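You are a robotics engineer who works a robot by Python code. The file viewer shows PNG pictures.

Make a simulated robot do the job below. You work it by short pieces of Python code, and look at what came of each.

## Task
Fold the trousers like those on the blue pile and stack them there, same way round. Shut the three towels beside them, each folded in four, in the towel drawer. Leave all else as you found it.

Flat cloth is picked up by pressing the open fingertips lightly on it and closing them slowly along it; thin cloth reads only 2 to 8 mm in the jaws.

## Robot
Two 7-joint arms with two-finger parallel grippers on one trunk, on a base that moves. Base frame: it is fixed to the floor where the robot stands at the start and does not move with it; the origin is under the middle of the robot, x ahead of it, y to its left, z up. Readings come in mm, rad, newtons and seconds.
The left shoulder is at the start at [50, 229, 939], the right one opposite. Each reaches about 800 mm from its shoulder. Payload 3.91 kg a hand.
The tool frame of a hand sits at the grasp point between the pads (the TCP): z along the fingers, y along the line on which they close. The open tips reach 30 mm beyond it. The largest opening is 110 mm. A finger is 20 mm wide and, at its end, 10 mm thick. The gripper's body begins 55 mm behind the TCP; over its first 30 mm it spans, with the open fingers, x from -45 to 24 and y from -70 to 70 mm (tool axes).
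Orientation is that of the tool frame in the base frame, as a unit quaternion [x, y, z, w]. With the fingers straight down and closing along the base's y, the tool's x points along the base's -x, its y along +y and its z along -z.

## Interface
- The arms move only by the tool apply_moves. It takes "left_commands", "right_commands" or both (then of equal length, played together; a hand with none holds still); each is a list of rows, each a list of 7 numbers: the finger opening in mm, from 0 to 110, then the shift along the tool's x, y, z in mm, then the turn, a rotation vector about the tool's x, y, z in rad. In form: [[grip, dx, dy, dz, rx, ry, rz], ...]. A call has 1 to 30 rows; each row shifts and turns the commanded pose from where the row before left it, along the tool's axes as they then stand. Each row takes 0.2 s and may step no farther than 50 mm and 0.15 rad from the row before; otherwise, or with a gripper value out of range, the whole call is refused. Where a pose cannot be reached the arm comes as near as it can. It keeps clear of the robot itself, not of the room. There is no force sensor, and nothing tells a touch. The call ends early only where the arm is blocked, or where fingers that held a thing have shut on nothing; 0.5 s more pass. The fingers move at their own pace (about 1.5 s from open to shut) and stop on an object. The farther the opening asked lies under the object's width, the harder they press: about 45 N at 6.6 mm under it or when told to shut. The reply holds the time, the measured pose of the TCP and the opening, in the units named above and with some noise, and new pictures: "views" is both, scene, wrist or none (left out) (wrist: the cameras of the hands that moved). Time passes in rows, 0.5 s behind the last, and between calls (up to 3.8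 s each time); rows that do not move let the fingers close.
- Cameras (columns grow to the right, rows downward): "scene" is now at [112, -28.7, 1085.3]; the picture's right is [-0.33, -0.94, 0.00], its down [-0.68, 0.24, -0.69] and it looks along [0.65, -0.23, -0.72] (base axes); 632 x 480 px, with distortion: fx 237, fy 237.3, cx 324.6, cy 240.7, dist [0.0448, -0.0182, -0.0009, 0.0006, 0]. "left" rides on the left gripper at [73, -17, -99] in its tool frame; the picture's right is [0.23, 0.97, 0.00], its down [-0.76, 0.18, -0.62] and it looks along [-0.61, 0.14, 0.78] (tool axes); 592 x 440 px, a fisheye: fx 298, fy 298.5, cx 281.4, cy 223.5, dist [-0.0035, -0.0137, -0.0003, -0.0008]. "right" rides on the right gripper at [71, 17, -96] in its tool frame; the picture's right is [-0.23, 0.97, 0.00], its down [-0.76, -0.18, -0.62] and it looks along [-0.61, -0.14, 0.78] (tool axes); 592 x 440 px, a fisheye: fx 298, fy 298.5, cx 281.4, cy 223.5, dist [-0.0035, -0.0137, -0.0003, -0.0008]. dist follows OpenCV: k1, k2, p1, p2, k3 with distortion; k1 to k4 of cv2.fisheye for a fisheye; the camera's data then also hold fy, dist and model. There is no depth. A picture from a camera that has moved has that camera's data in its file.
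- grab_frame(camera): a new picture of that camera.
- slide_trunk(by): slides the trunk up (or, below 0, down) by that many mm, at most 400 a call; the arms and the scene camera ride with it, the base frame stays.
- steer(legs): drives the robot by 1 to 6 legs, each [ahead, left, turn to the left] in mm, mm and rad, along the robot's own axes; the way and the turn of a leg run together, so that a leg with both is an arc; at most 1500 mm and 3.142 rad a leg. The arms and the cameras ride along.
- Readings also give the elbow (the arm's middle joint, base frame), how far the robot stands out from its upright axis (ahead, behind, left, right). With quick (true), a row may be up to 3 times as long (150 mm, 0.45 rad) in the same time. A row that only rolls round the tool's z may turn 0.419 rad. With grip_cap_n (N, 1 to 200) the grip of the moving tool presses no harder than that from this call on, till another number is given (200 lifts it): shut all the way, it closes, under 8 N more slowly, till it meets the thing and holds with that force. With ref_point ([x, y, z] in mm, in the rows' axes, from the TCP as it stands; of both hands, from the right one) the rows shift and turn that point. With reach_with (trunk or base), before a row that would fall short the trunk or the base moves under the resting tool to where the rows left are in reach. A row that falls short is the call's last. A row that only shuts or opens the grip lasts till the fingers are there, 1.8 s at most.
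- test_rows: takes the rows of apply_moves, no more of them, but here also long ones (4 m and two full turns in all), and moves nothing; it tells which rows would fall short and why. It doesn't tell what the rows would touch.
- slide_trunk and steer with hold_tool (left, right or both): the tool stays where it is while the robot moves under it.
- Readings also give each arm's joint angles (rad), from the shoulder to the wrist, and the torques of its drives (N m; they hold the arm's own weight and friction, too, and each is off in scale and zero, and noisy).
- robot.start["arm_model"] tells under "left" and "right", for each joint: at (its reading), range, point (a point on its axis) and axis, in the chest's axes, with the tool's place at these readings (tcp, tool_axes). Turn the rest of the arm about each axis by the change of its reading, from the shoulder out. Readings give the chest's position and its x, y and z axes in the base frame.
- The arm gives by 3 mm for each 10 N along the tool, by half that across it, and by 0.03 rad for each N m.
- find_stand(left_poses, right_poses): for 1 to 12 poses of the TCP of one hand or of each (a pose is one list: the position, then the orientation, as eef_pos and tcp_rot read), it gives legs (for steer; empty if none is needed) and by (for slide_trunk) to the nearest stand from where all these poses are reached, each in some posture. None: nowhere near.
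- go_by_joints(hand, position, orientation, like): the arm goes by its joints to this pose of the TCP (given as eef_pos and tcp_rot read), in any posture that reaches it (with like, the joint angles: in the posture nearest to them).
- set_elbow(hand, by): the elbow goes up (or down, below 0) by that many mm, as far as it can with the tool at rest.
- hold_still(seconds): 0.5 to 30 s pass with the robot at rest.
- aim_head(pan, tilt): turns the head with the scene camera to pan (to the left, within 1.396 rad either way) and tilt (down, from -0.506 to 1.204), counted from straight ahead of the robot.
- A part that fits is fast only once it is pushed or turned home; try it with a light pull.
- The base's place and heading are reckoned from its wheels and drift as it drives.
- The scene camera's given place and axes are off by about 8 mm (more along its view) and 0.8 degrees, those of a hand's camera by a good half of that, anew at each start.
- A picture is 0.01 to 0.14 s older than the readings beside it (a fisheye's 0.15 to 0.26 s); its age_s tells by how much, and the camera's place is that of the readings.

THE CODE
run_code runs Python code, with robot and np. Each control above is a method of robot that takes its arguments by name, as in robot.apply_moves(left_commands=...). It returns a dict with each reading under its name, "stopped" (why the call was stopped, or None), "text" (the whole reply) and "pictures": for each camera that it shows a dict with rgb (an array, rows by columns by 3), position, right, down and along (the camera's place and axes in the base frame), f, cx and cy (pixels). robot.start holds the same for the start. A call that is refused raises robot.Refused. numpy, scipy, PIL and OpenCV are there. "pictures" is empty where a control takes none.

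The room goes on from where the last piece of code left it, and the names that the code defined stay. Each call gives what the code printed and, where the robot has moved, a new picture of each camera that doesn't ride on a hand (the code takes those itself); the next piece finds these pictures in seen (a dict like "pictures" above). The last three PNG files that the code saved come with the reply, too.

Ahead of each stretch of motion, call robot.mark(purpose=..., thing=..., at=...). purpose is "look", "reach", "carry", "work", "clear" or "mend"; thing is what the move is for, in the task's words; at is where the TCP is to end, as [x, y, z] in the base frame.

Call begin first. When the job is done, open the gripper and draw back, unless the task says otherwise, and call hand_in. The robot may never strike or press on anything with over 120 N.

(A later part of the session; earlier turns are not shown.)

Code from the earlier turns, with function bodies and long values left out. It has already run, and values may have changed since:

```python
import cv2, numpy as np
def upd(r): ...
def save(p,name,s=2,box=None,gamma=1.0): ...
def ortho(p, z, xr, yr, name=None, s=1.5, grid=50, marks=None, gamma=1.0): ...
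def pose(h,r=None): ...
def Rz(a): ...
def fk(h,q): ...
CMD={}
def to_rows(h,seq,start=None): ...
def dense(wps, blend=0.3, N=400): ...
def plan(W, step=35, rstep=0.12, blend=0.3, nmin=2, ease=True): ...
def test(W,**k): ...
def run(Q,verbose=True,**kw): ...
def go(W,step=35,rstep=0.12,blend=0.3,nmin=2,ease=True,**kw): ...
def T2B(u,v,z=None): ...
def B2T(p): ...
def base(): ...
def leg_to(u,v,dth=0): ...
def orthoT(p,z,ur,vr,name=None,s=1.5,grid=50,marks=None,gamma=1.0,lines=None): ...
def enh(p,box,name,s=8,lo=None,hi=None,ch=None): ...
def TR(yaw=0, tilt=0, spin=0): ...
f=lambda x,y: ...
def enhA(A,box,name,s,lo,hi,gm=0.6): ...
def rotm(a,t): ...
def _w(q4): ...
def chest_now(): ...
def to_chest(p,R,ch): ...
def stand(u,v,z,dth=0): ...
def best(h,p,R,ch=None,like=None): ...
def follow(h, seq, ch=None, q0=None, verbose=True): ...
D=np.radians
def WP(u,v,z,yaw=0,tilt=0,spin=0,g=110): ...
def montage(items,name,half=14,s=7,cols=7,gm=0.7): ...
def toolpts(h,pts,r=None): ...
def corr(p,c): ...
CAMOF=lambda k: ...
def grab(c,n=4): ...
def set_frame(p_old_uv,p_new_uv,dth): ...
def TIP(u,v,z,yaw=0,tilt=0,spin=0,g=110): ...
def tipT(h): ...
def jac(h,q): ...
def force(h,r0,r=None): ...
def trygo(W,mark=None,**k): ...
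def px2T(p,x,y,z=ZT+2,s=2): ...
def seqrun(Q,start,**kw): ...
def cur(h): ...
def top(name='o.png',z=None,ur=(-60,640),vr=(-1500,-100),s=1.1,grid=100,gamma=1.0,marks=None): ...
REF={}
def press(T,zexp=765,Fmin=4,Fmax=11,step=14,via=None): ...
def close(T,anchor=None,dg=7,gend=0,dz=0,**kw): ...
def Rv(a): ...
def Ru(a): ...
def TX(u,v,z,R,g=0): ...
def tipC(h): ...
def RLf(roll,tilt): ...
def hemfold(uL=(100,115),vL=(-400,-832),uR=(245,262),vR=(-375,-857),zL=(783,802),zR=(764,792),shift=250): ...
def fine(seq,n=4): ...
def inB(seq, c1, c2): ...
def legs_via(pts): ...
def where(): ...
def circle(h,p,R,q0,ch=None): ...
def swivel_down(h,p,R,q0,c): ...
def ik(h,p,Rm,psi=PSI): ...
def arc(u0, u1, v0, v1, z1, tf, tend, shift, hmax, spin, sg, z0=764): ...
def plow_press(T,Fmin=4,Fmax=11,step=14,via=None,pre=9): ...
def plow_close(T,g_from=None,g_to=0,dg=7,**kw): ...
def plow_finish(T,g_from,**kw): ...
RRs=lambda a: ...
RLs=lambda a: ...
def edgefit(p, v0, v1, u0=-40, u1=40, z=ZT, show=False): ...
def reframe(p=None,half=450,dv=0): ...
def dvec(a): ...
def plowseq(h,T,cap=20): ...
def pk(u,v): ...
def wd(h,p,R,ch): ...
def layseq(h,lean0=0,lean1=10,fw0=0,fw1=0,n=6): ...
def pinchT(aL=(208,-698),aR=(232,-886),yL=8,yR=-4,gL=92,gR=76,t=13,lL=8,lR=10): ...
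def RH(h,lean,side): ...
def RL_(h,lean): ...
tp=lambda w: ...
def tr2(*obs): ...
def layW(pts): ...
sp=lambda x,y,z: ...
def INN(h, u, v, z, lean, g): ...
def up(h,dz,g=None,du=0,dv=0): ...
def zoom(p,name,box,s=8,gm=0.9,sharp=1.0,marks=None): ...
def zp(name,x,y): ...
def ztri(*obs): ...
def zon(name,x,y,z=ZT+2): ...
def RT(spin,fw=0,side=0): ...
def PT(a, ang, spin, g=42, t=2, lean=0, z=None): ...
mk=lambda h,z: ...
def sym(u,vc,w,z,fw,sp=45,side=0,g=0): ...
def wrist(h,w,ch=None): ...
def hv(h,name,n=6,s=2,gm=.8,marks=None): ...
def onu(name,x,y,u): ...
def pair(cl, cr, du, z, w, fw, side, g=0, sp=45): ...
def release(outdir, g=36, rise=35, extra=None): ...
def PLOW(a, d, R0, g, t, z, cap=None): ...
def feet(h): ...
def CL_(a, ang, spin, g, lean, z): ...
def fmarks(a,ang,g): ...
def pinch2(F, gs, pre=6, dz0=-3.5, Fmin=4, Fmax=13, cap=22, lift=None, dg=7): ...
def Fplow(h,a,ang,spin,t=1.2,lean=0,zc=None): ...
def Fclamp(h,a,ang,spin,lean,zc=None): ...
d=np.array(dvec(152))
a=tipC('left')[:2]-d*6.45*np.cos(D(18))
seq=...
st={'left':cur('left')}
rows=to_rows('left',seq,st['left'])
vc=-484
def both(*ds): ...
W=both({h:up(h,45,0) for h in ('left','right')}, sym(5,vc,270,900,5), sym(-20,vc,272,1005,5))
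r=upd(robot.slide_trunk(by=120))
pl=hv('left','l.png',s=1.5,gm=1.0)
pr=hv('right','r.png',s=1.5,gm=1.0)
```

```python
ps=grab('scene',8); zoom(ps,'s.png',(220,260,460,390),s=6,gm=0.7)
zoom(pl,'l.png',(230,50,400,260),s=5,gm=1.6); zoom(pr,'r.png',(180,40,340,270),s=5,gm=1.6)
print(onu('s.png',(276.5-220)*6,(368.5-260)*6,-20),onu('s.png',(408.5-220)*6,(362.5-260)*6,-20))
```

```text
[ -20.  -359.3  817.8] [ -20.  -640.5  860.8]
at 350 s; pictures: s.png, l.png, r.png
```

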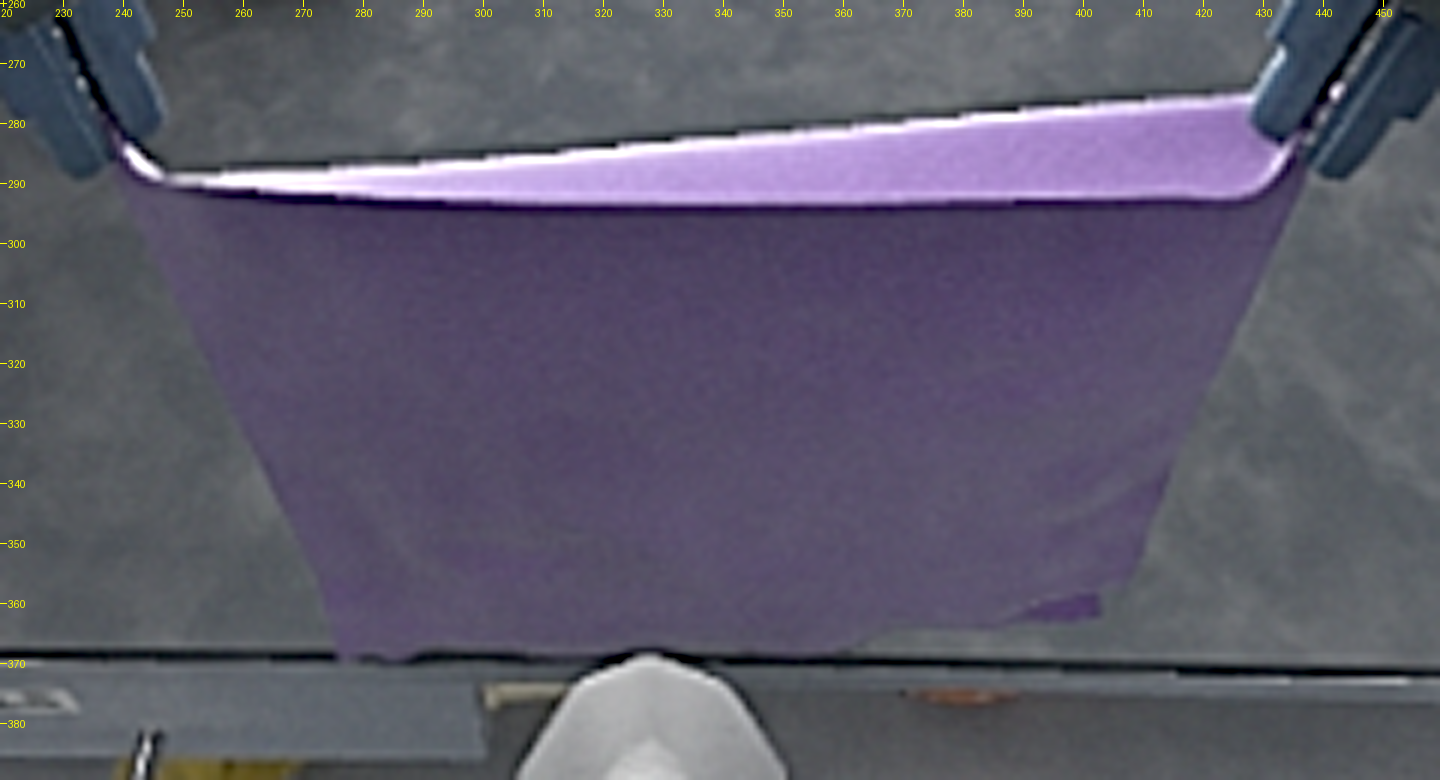

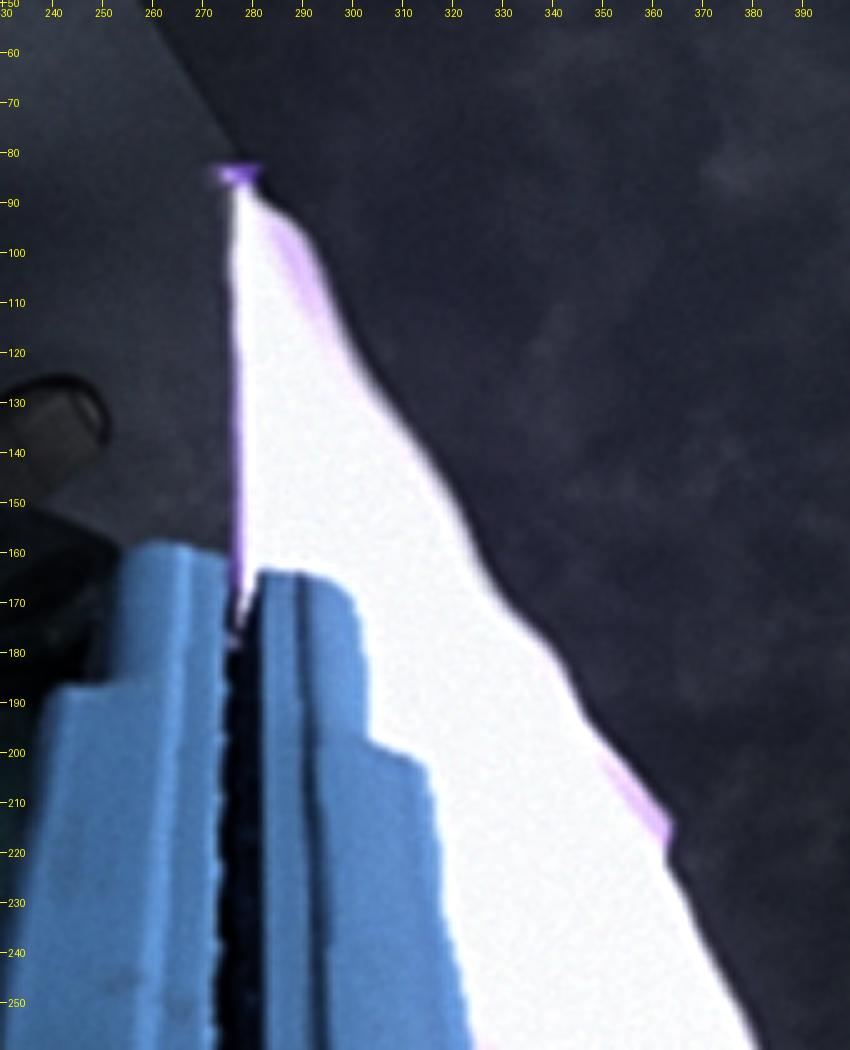

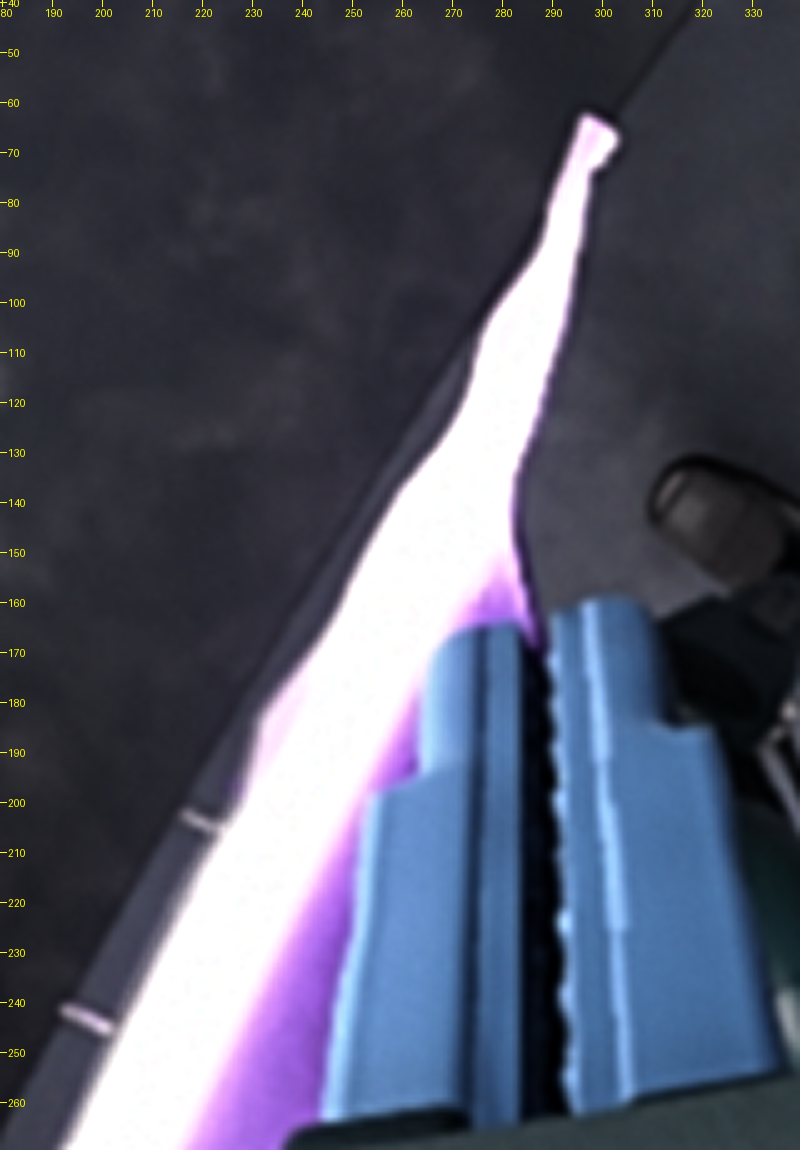

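```python
print('BL',ztri(('s.png',338,660),('l.png',215,173)),ztri(('s.png',338,660),('l.png',258,168)),ztri(('s.png',338,660),('r.png',230,785)))
print('BR',ztri(('s.png',1098,612),('r.png',585,115)),ztri(('s.png',1098,612),('r.png',620,140)),ztri(('s.png',1098,612),('l.png',672,825)))
print('BR2',ztri(('s.png',1128,582),('r.png',585,115)),ztri(('s.png',1128,582),('r.png',620,140)))
```

```text
BL (array([ -10. , -357.1,  789.6]), [[1.6, -1.5], [-2.9, -0.8]]) (array([  -2.7, -359.6,  782.5]), [[3.6, -3.7], [-6.8, -1.5]]) (array([ -11.5, -354. ,  771.7]), [[1.2, 2.1], [-2.6, 0.8]])
BR (array([   4.3, -647.6,  799.8]), [[-0.1, -0.1], [0.1, -0.0]]) (array([  -5.3, -645.1,  817.6]), [[1.5, 1.2], [-2.5, 0.6]]) (array([  12. , -653.5,  797.7]), [[1.5, -3.2], [-3.9, -1.1]])
BR2 (array([   4. , -650.9,  830.9]), [[-0.6, -0.5], [1.0, -0.2]]) (array([  -4.9, -648.6,  846.5]), [[1.0, 0.8], [-1.7, 0.4]])
at 350 s; pictures: none, as the robot has not moved
```

```python
W=both(sym(-42,vc,273,1105,5),sym(-42,vc,274,960,5),sym(-12,vc,274,885,8),sym(130,vc,274,868,15),sym(245,vc,274,905,20))
r=trygo(W,mark=('work','purple towel'),step=32)
if r is not None:
    print(r['left_finger_gap'],r['right_finger_gap'],where())
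    pl=hv('left','l.png',s=1.5,gm=1.0); pr=hv('right','r.png',s=1.5,gm=1.0)
    ps=grab('scene',8); zoom(ps,'s.png',(220,200,440,400),s=5,gm=0.8)
```

```text
17 rows: every row is in reach
left pos [ 785.1 -394.1  933.9] err [-1.5 -2.1  0.7] rot err 0.010 gap 2.0 q [1.463, 0.447, -1.817, 1.407, -1.946, 1.08, 1.874]
right pos [ 737.2 -662.   933.4] err [-1.4 -0.2  0.2] rot err 0.001 gap 2.0 q [1.503, 0.531, -1.878, 1.456, -1.918, 1.038, 1.871]
2.0 2.0 [-3.419e+02 -4.716e+02  3.000e-01  1.239e+03]
at 355 s; pictures: scene, l.png, r.png, s.png
```

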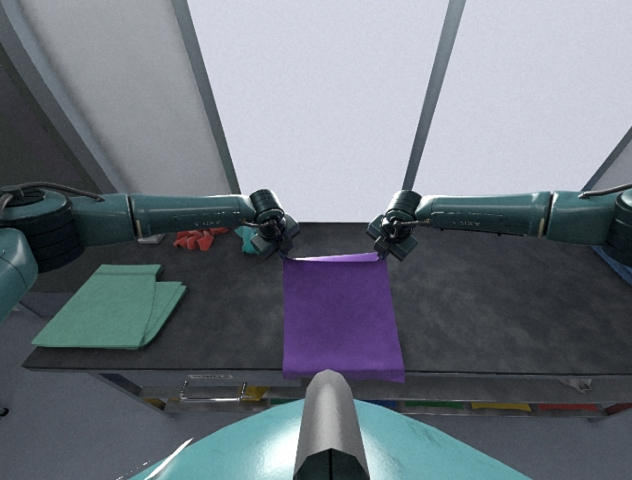

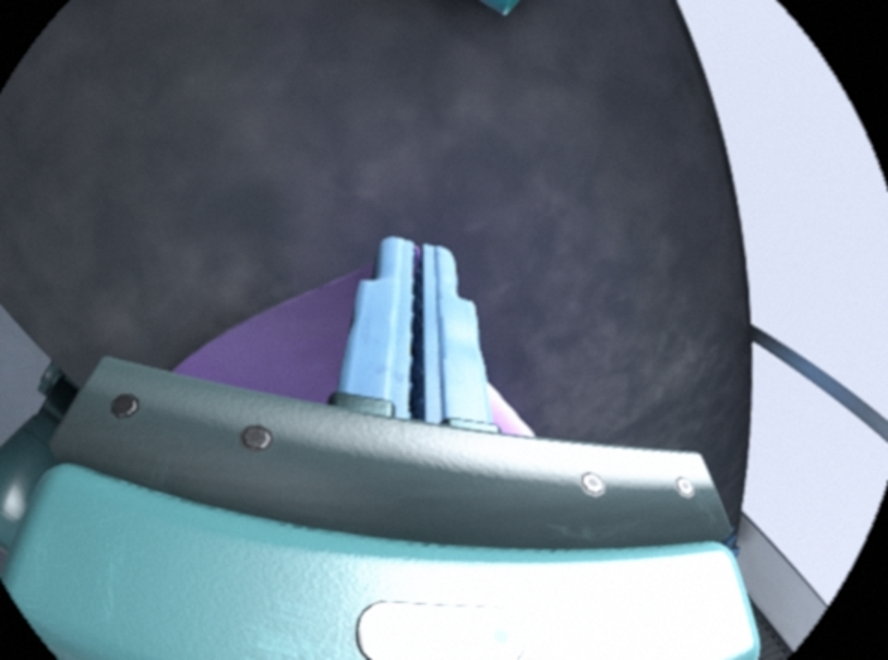

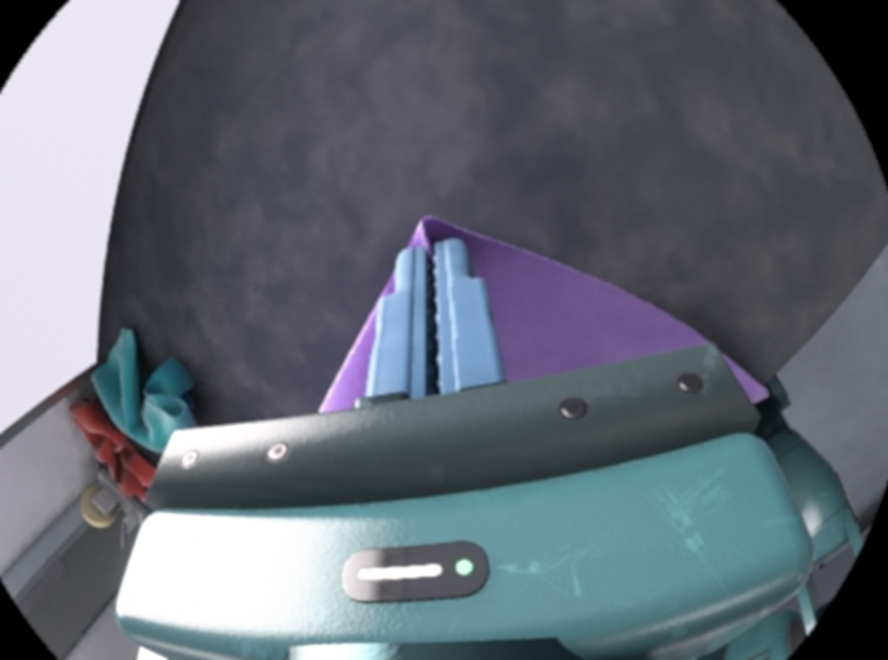

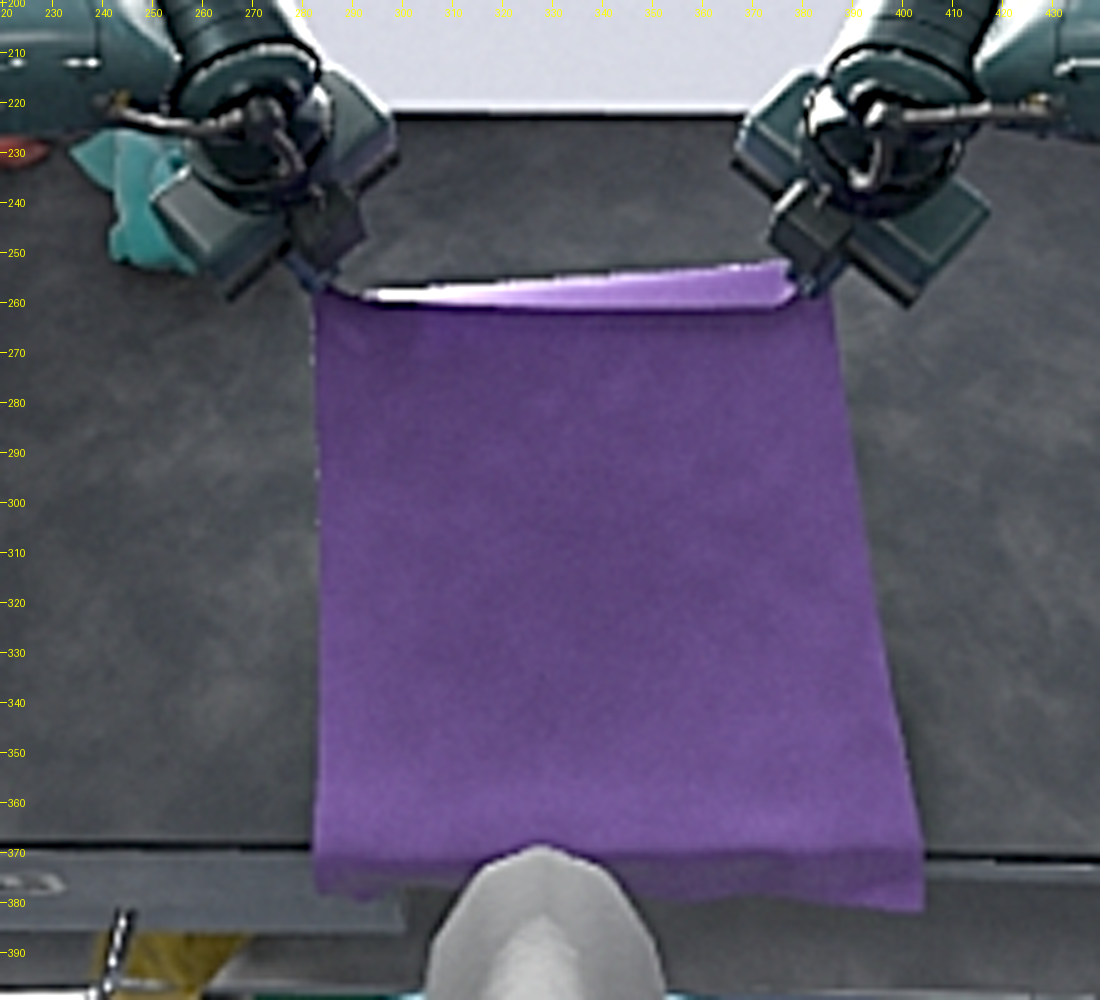

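```python
for u in (-5,-12,-20,-30): print(u,onu('s.png',317,892,u),onu('s.png',923,908,u))
print(zon('s.png',314,850,763),zon('s.png',923,858,763), zon('s.png',200,846,762),zon('s.png',1000,856,762))
print(ztri(('s.png',923,908),('r.png',768,400)))
```

```text
-5 [  -5.  -359.4  709.1] [  -5.  -670.6  699.4]
-12 [ -12.  -363.   731.1] [ -12.  -664.2  721.8]
-20 [ -20.  -367.2  756.3] [ -20.  -656.8  747.3]
-30 [ -30.  -372.5  787.7] [ -30.  -647.5  779.2]
[  -4.  -364.2  763. ] [  -3.5 -657.4  763. ] [  -2.1 -308.5  762. ] [  -1.5 -694.7  762. ]
(array([ -21.6, -651.7,  754.9]), [[-1.3, -0.4], [2.0, -0.8]])
at 355 s; pictures: none, as the robot has not moved
```

```python
CL=(-19,-361);CR=(-21,-650.5)
def shiftv(d,dv): return {h:(d[h][0]+np.r_[T2B(0,dv)-T2B(0,0),0],d[h][1],d[h][2]) for h in d}
W=both(shiftv(pair(CL,CR,182,912,273,15,0),12),shiftv(pair(CL,CR,100,848,272,8,0),5),pair(CL,CR,(28,33),795,270,2,0))
r=trygo(W,mark=('work','purple towel'),step=28)
if r is not None:
    print(r['left_finger_gap'],r['right_finger_gap'],where(),tipC('left'),tipC('right'))
    pl=hv('left','l.png',s=2,gm=1.0); pr=hv('right','r.png',s=2,gm=1.0)
    ps=grab('scene',8); zoom(ps,'s.png',(220,250,460,400),s=6,gm=0.8)
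```

```text
11 rows: every row is in reach
left pos [ 558.6 -375.6  825.1] err [-0.4  0.3  0.1] rot err 0.003 gap 2.0 q [1.244, 0.524, -1.962, 1.88, -2.084, 1.157, 2.297]
right pos [ 514.8 -643.2  825.7] err [-0.  -0.9  0.7] rot err 0.003 gap 2.0 q [1.307, 0.738, -2.047, 1.955, -2.093, 1.059, 2.215]
2.0 2.0 [-3.4190e+02 -4.7160e+02  3.0000e-01  1.2397e+03] [   8.5 -370.7  795.1] [  12.3 -641.9  795.7]
at 358 s; pictures: scene, l.png, r.png, s.png
```

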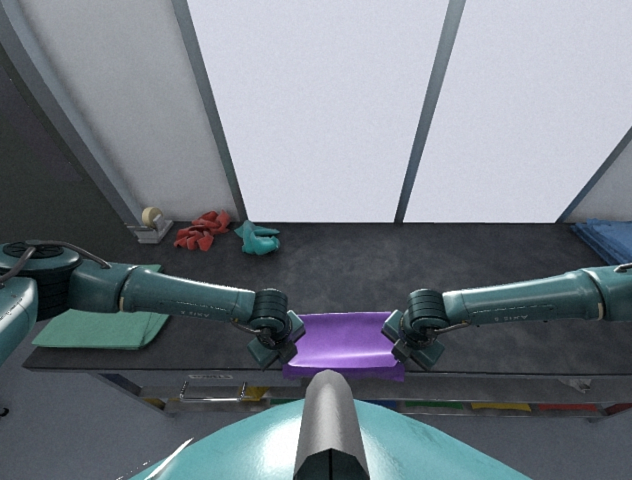

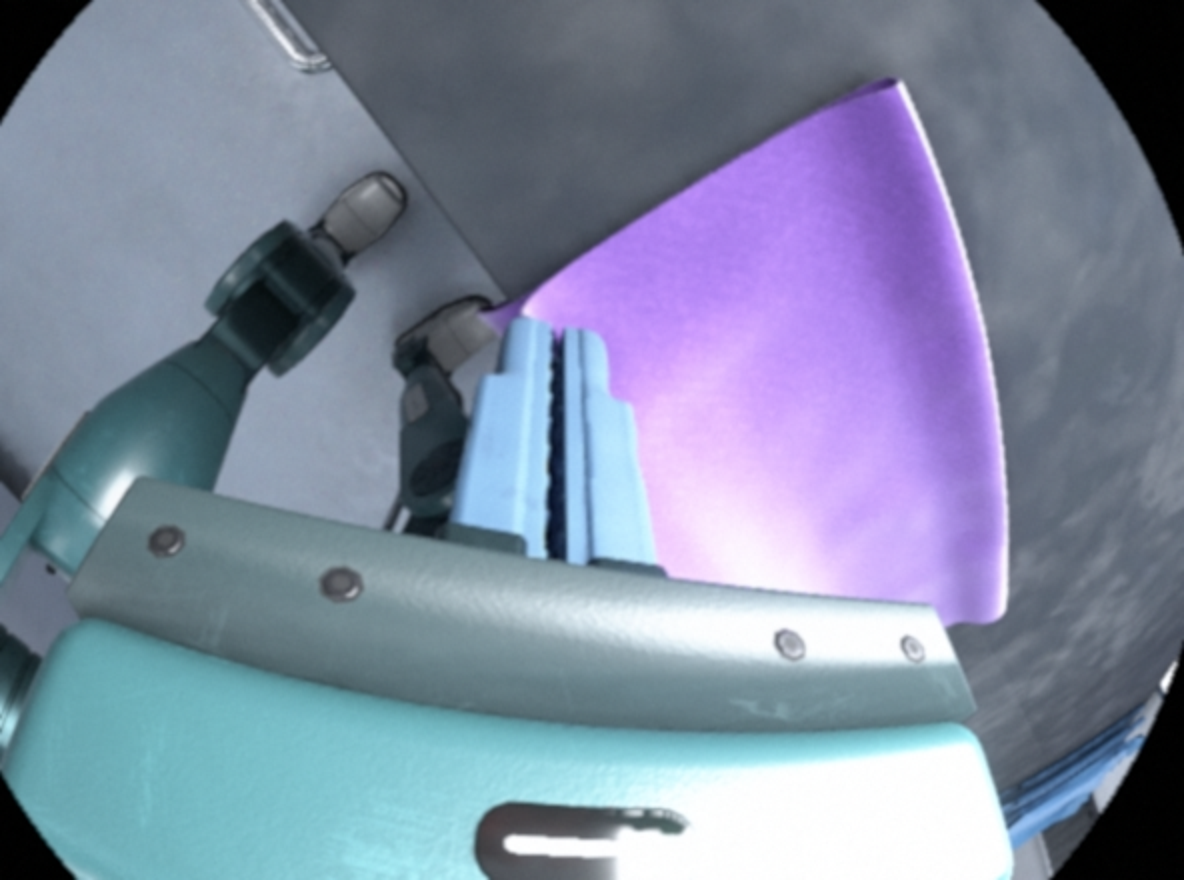

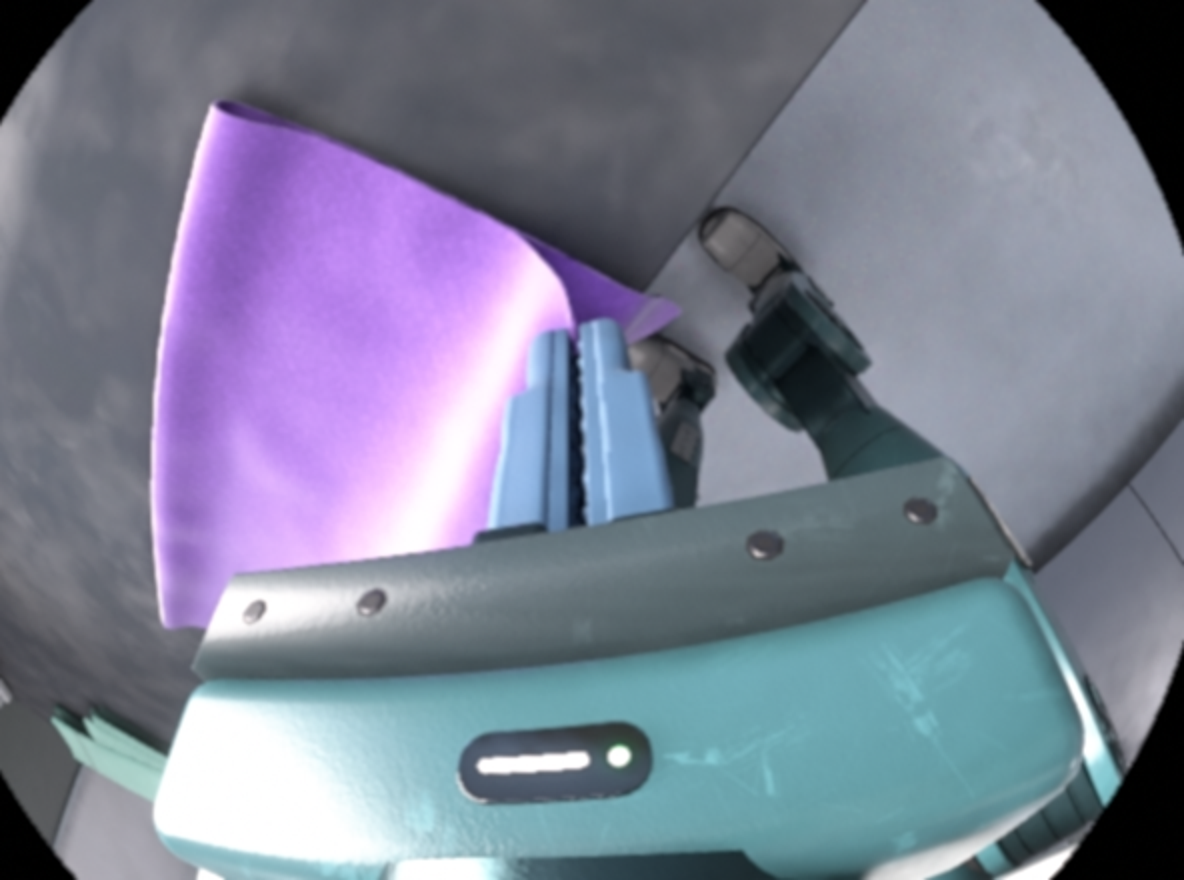

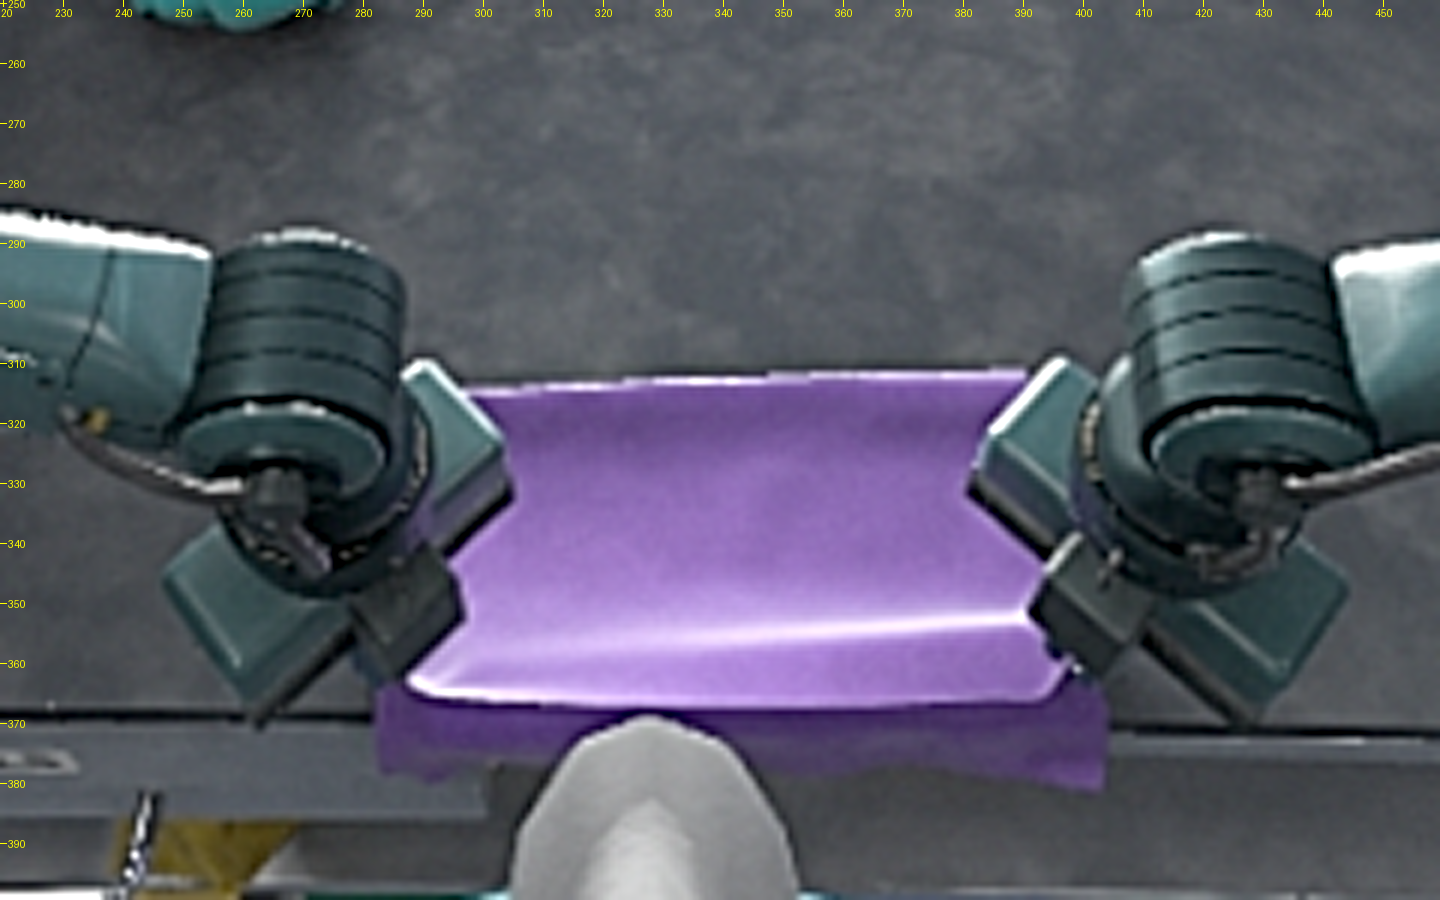

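```python
print(ztri(('s.png',380,772),('l.png',478,313)), ztri(('s.png',1104,788),('r.png',682,312)))
print('fold L',zon('l.png',900,82,768),'fold R',zon('r.png',216,104,768),'edge L',zon('l.png',505,300,762),'edge R',zon('r.png',643,292,762))
print(ztri(('l.png',900,82),('r.png',165,628)),ztri(('l.png',1003,618),('r.png',216,104)))
```

```text
(array([ -15.6, -365.4,  742.6]), [[0.3, -0.2], [-1.1, -0.4]]) (array([ -19.4, -655.3,  748.2]), [[-0.1, -0.1], [0.3, -0.1]])
fold L [ 134.2 -355.   768. ] fold R [ 145.2 -652.3  768. ] edge L [ 6.000e-01 -3.609e+02  7.620e+02] edge R [  -0.  -657.8  762. ]
(array([ 130.4, -353.6,  772.4]), [[-1.8, 0.5], [-0.8, -0.0]]) (array([ 142.2, -654.8,  776.7]), [[-1.3, 0.0], [-2.7, -0.5]])
at 358 s; pictures: none, as the robot has not moved
```

```python
Wf={'left':TX(-16,-371,768,RT(225,0,0),0),'right':TX(-11,-641,769,RT(-225,0,0),0)}
r=trygo(both(Wf),mark=('work','purple towel'),step=16)
if r is not None:
    pl=hv('left','l0.png',s=1.5,gm=1.0); pr=hv('right','r0.png',s=1.5,gm=1.0)
    W=release({'left':135,'right':-135},g=36,rise=45)
    robot.mark(purpose='clear',thing='purple towel',at=[float(x) for x in W['left'][-1][0]])
    r=go({h:W[h][:1] for h in W},step=5,ease=False,verbose=False)
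    r=go({h:W[h][1:] for h in W},step=25)
    pl=hv('left','l.png',s=2,gm=1.0); pr=hv('right','r.png',s=2,gm=1.0)
    ps=grab('scene',8); zoom(ps,'s.png',(220,250,460,400),s=6,gm=0.8)
```

```text
4 rows: every row is in reach
left pos [ 535.9 -371.3  798.5] err [0.4 0.5 0.5] rot err 0.009 gap 2.0 q [1.19, 0.508, -2.002, 1.864, -2.126, 1.124, 2.335]
right pos [ 493.1 -639.3  799.6] err [-0.  -0.8  0.6] rot err 0.004 gap 2.0 q [1.239, 0.724, -2.065, 1.936, -2.128, 1.033, 2.227]
left pos [ 523.5 -353.   843.8] err [0.6 0.7 0.8] rot err 0.006 gap 35.5 q [1.272, 0.604, -1.988, 2.049, -2.1, 1.194, 2.375]
right pos [ 473.9 -652.7  845.8] err [-1.2 -1.6  1.8] rot err 0.003 gap 35.9 q [1.335, 0.841, -2.066, 2.114, -2.103, 1.108, 2.238]
at 361 s; pictures: scene, l.png, r.png, s.png
```

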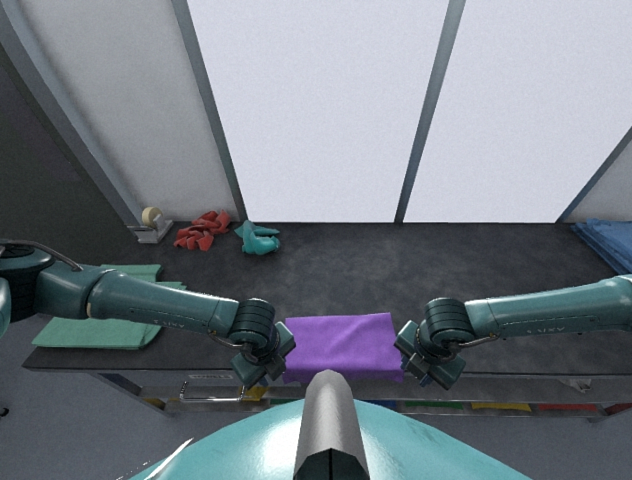

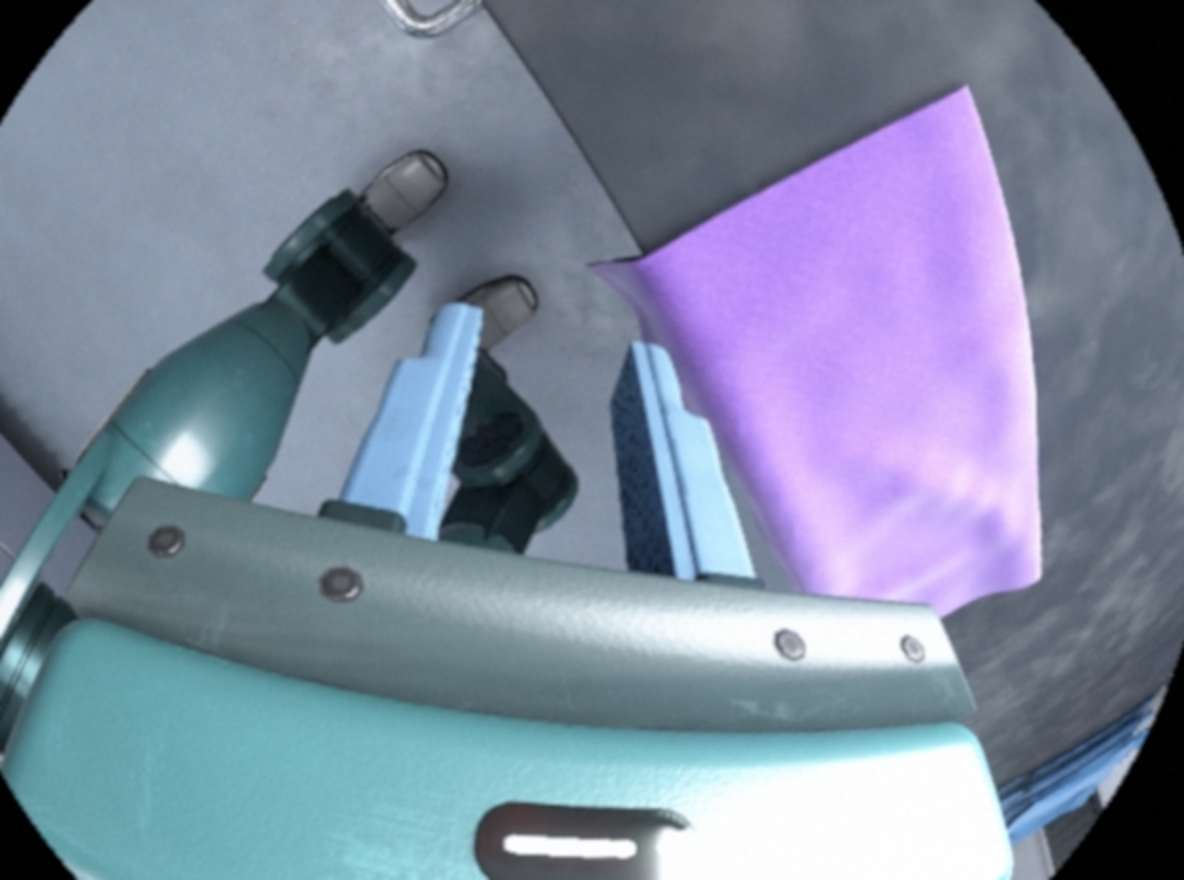

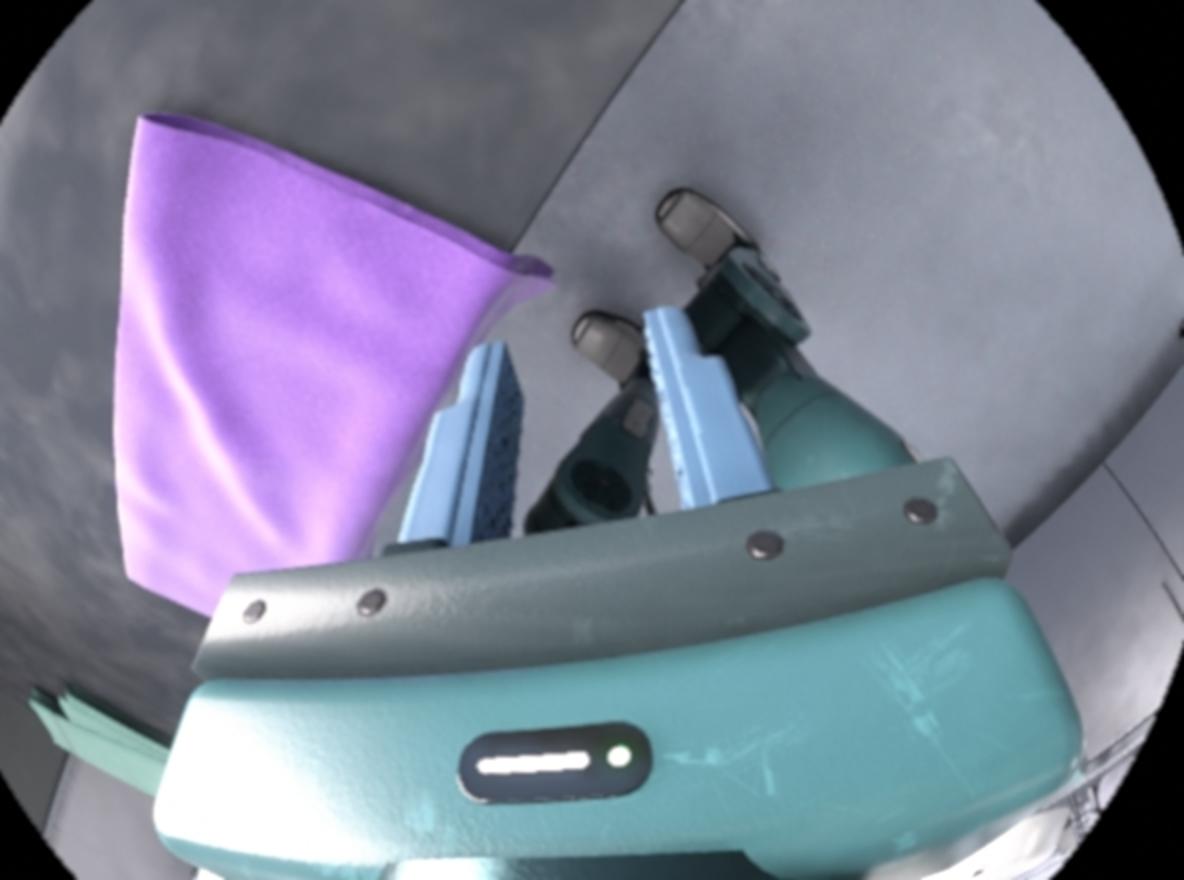

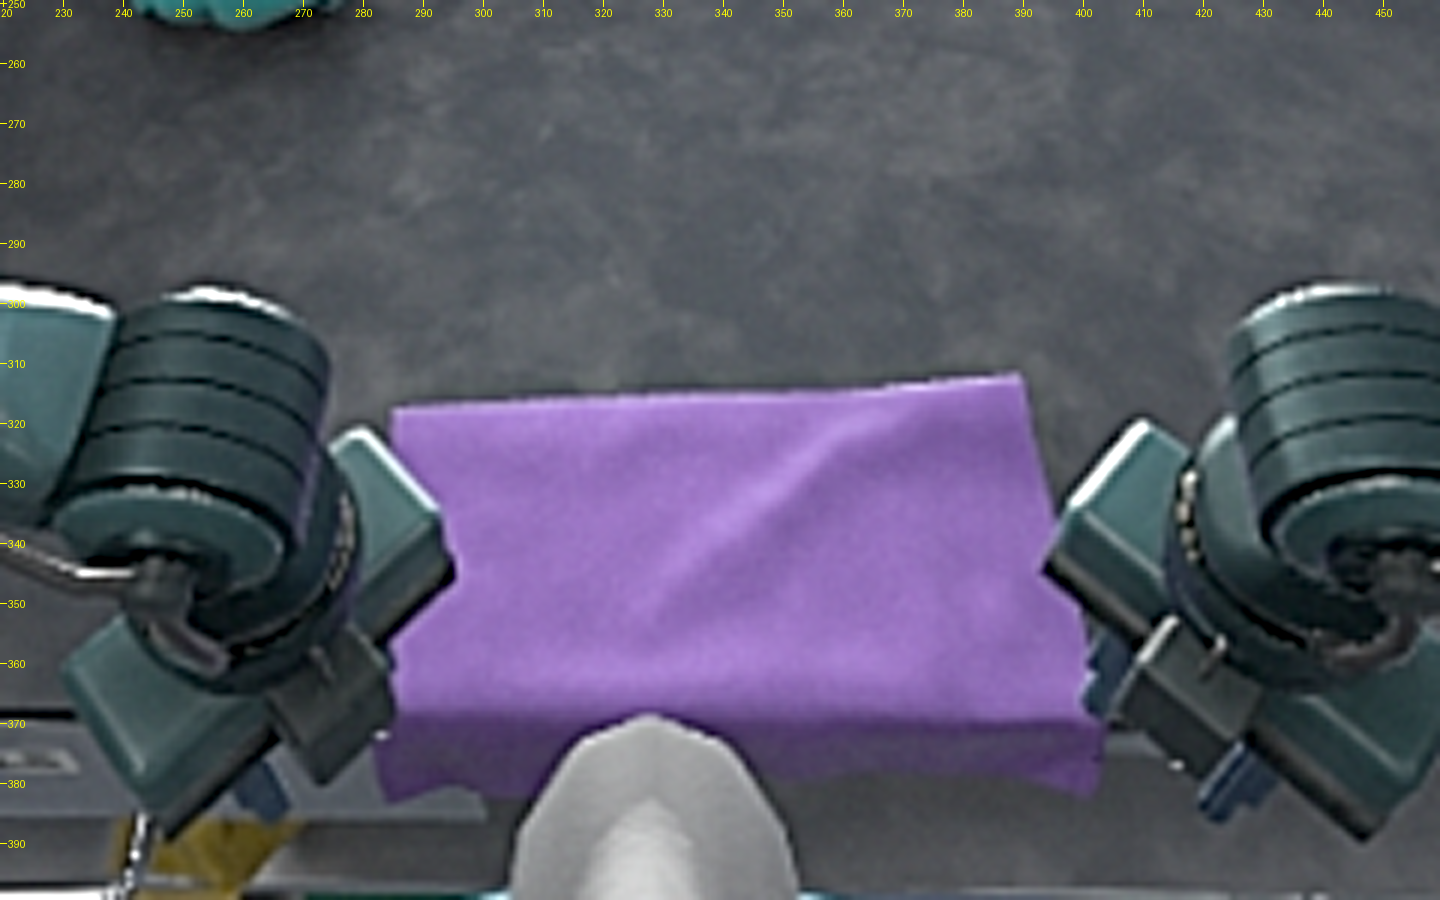

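```python
print(ztri(('s.png',392,800),('l.png',590,266)), ztri(('s.png',1094,797),('r.png',555,286)), ztri(('s.png',1100,788),('r.png',550,272)))
print('fold L',zon('l.png',967,87,766),'fold R',zon('r.png',139,118,768))
zoom(pl,'l.png',(270,100,370,180),s=10,gm=1.0); zoom(pr,'r.png',(210,100,310,180),s=10,gm=1.0)
ps=grab('scene',12); zoom(ps,'s.png',(160,195,300,270),s=10,gm=0.8)
```

```text
(array([ -21.3, -368.3,  726.1]), [[-0.0, 0.1], [0.2, 0.0]]) (array([ -23.3, -650.2,  749.3]), [[0.0, 0.0], [-0.1, 0.0]]) (array([ -19.4, -653.7,  747.8]), [[-0.0, -0.1], [0.2, -0.0]])
fold L [ 128.7 -352.9  766. ] fold R [ 143.7 -648.4  768. ]
at 361 s; pictures: l.png, r.png, s.png
```

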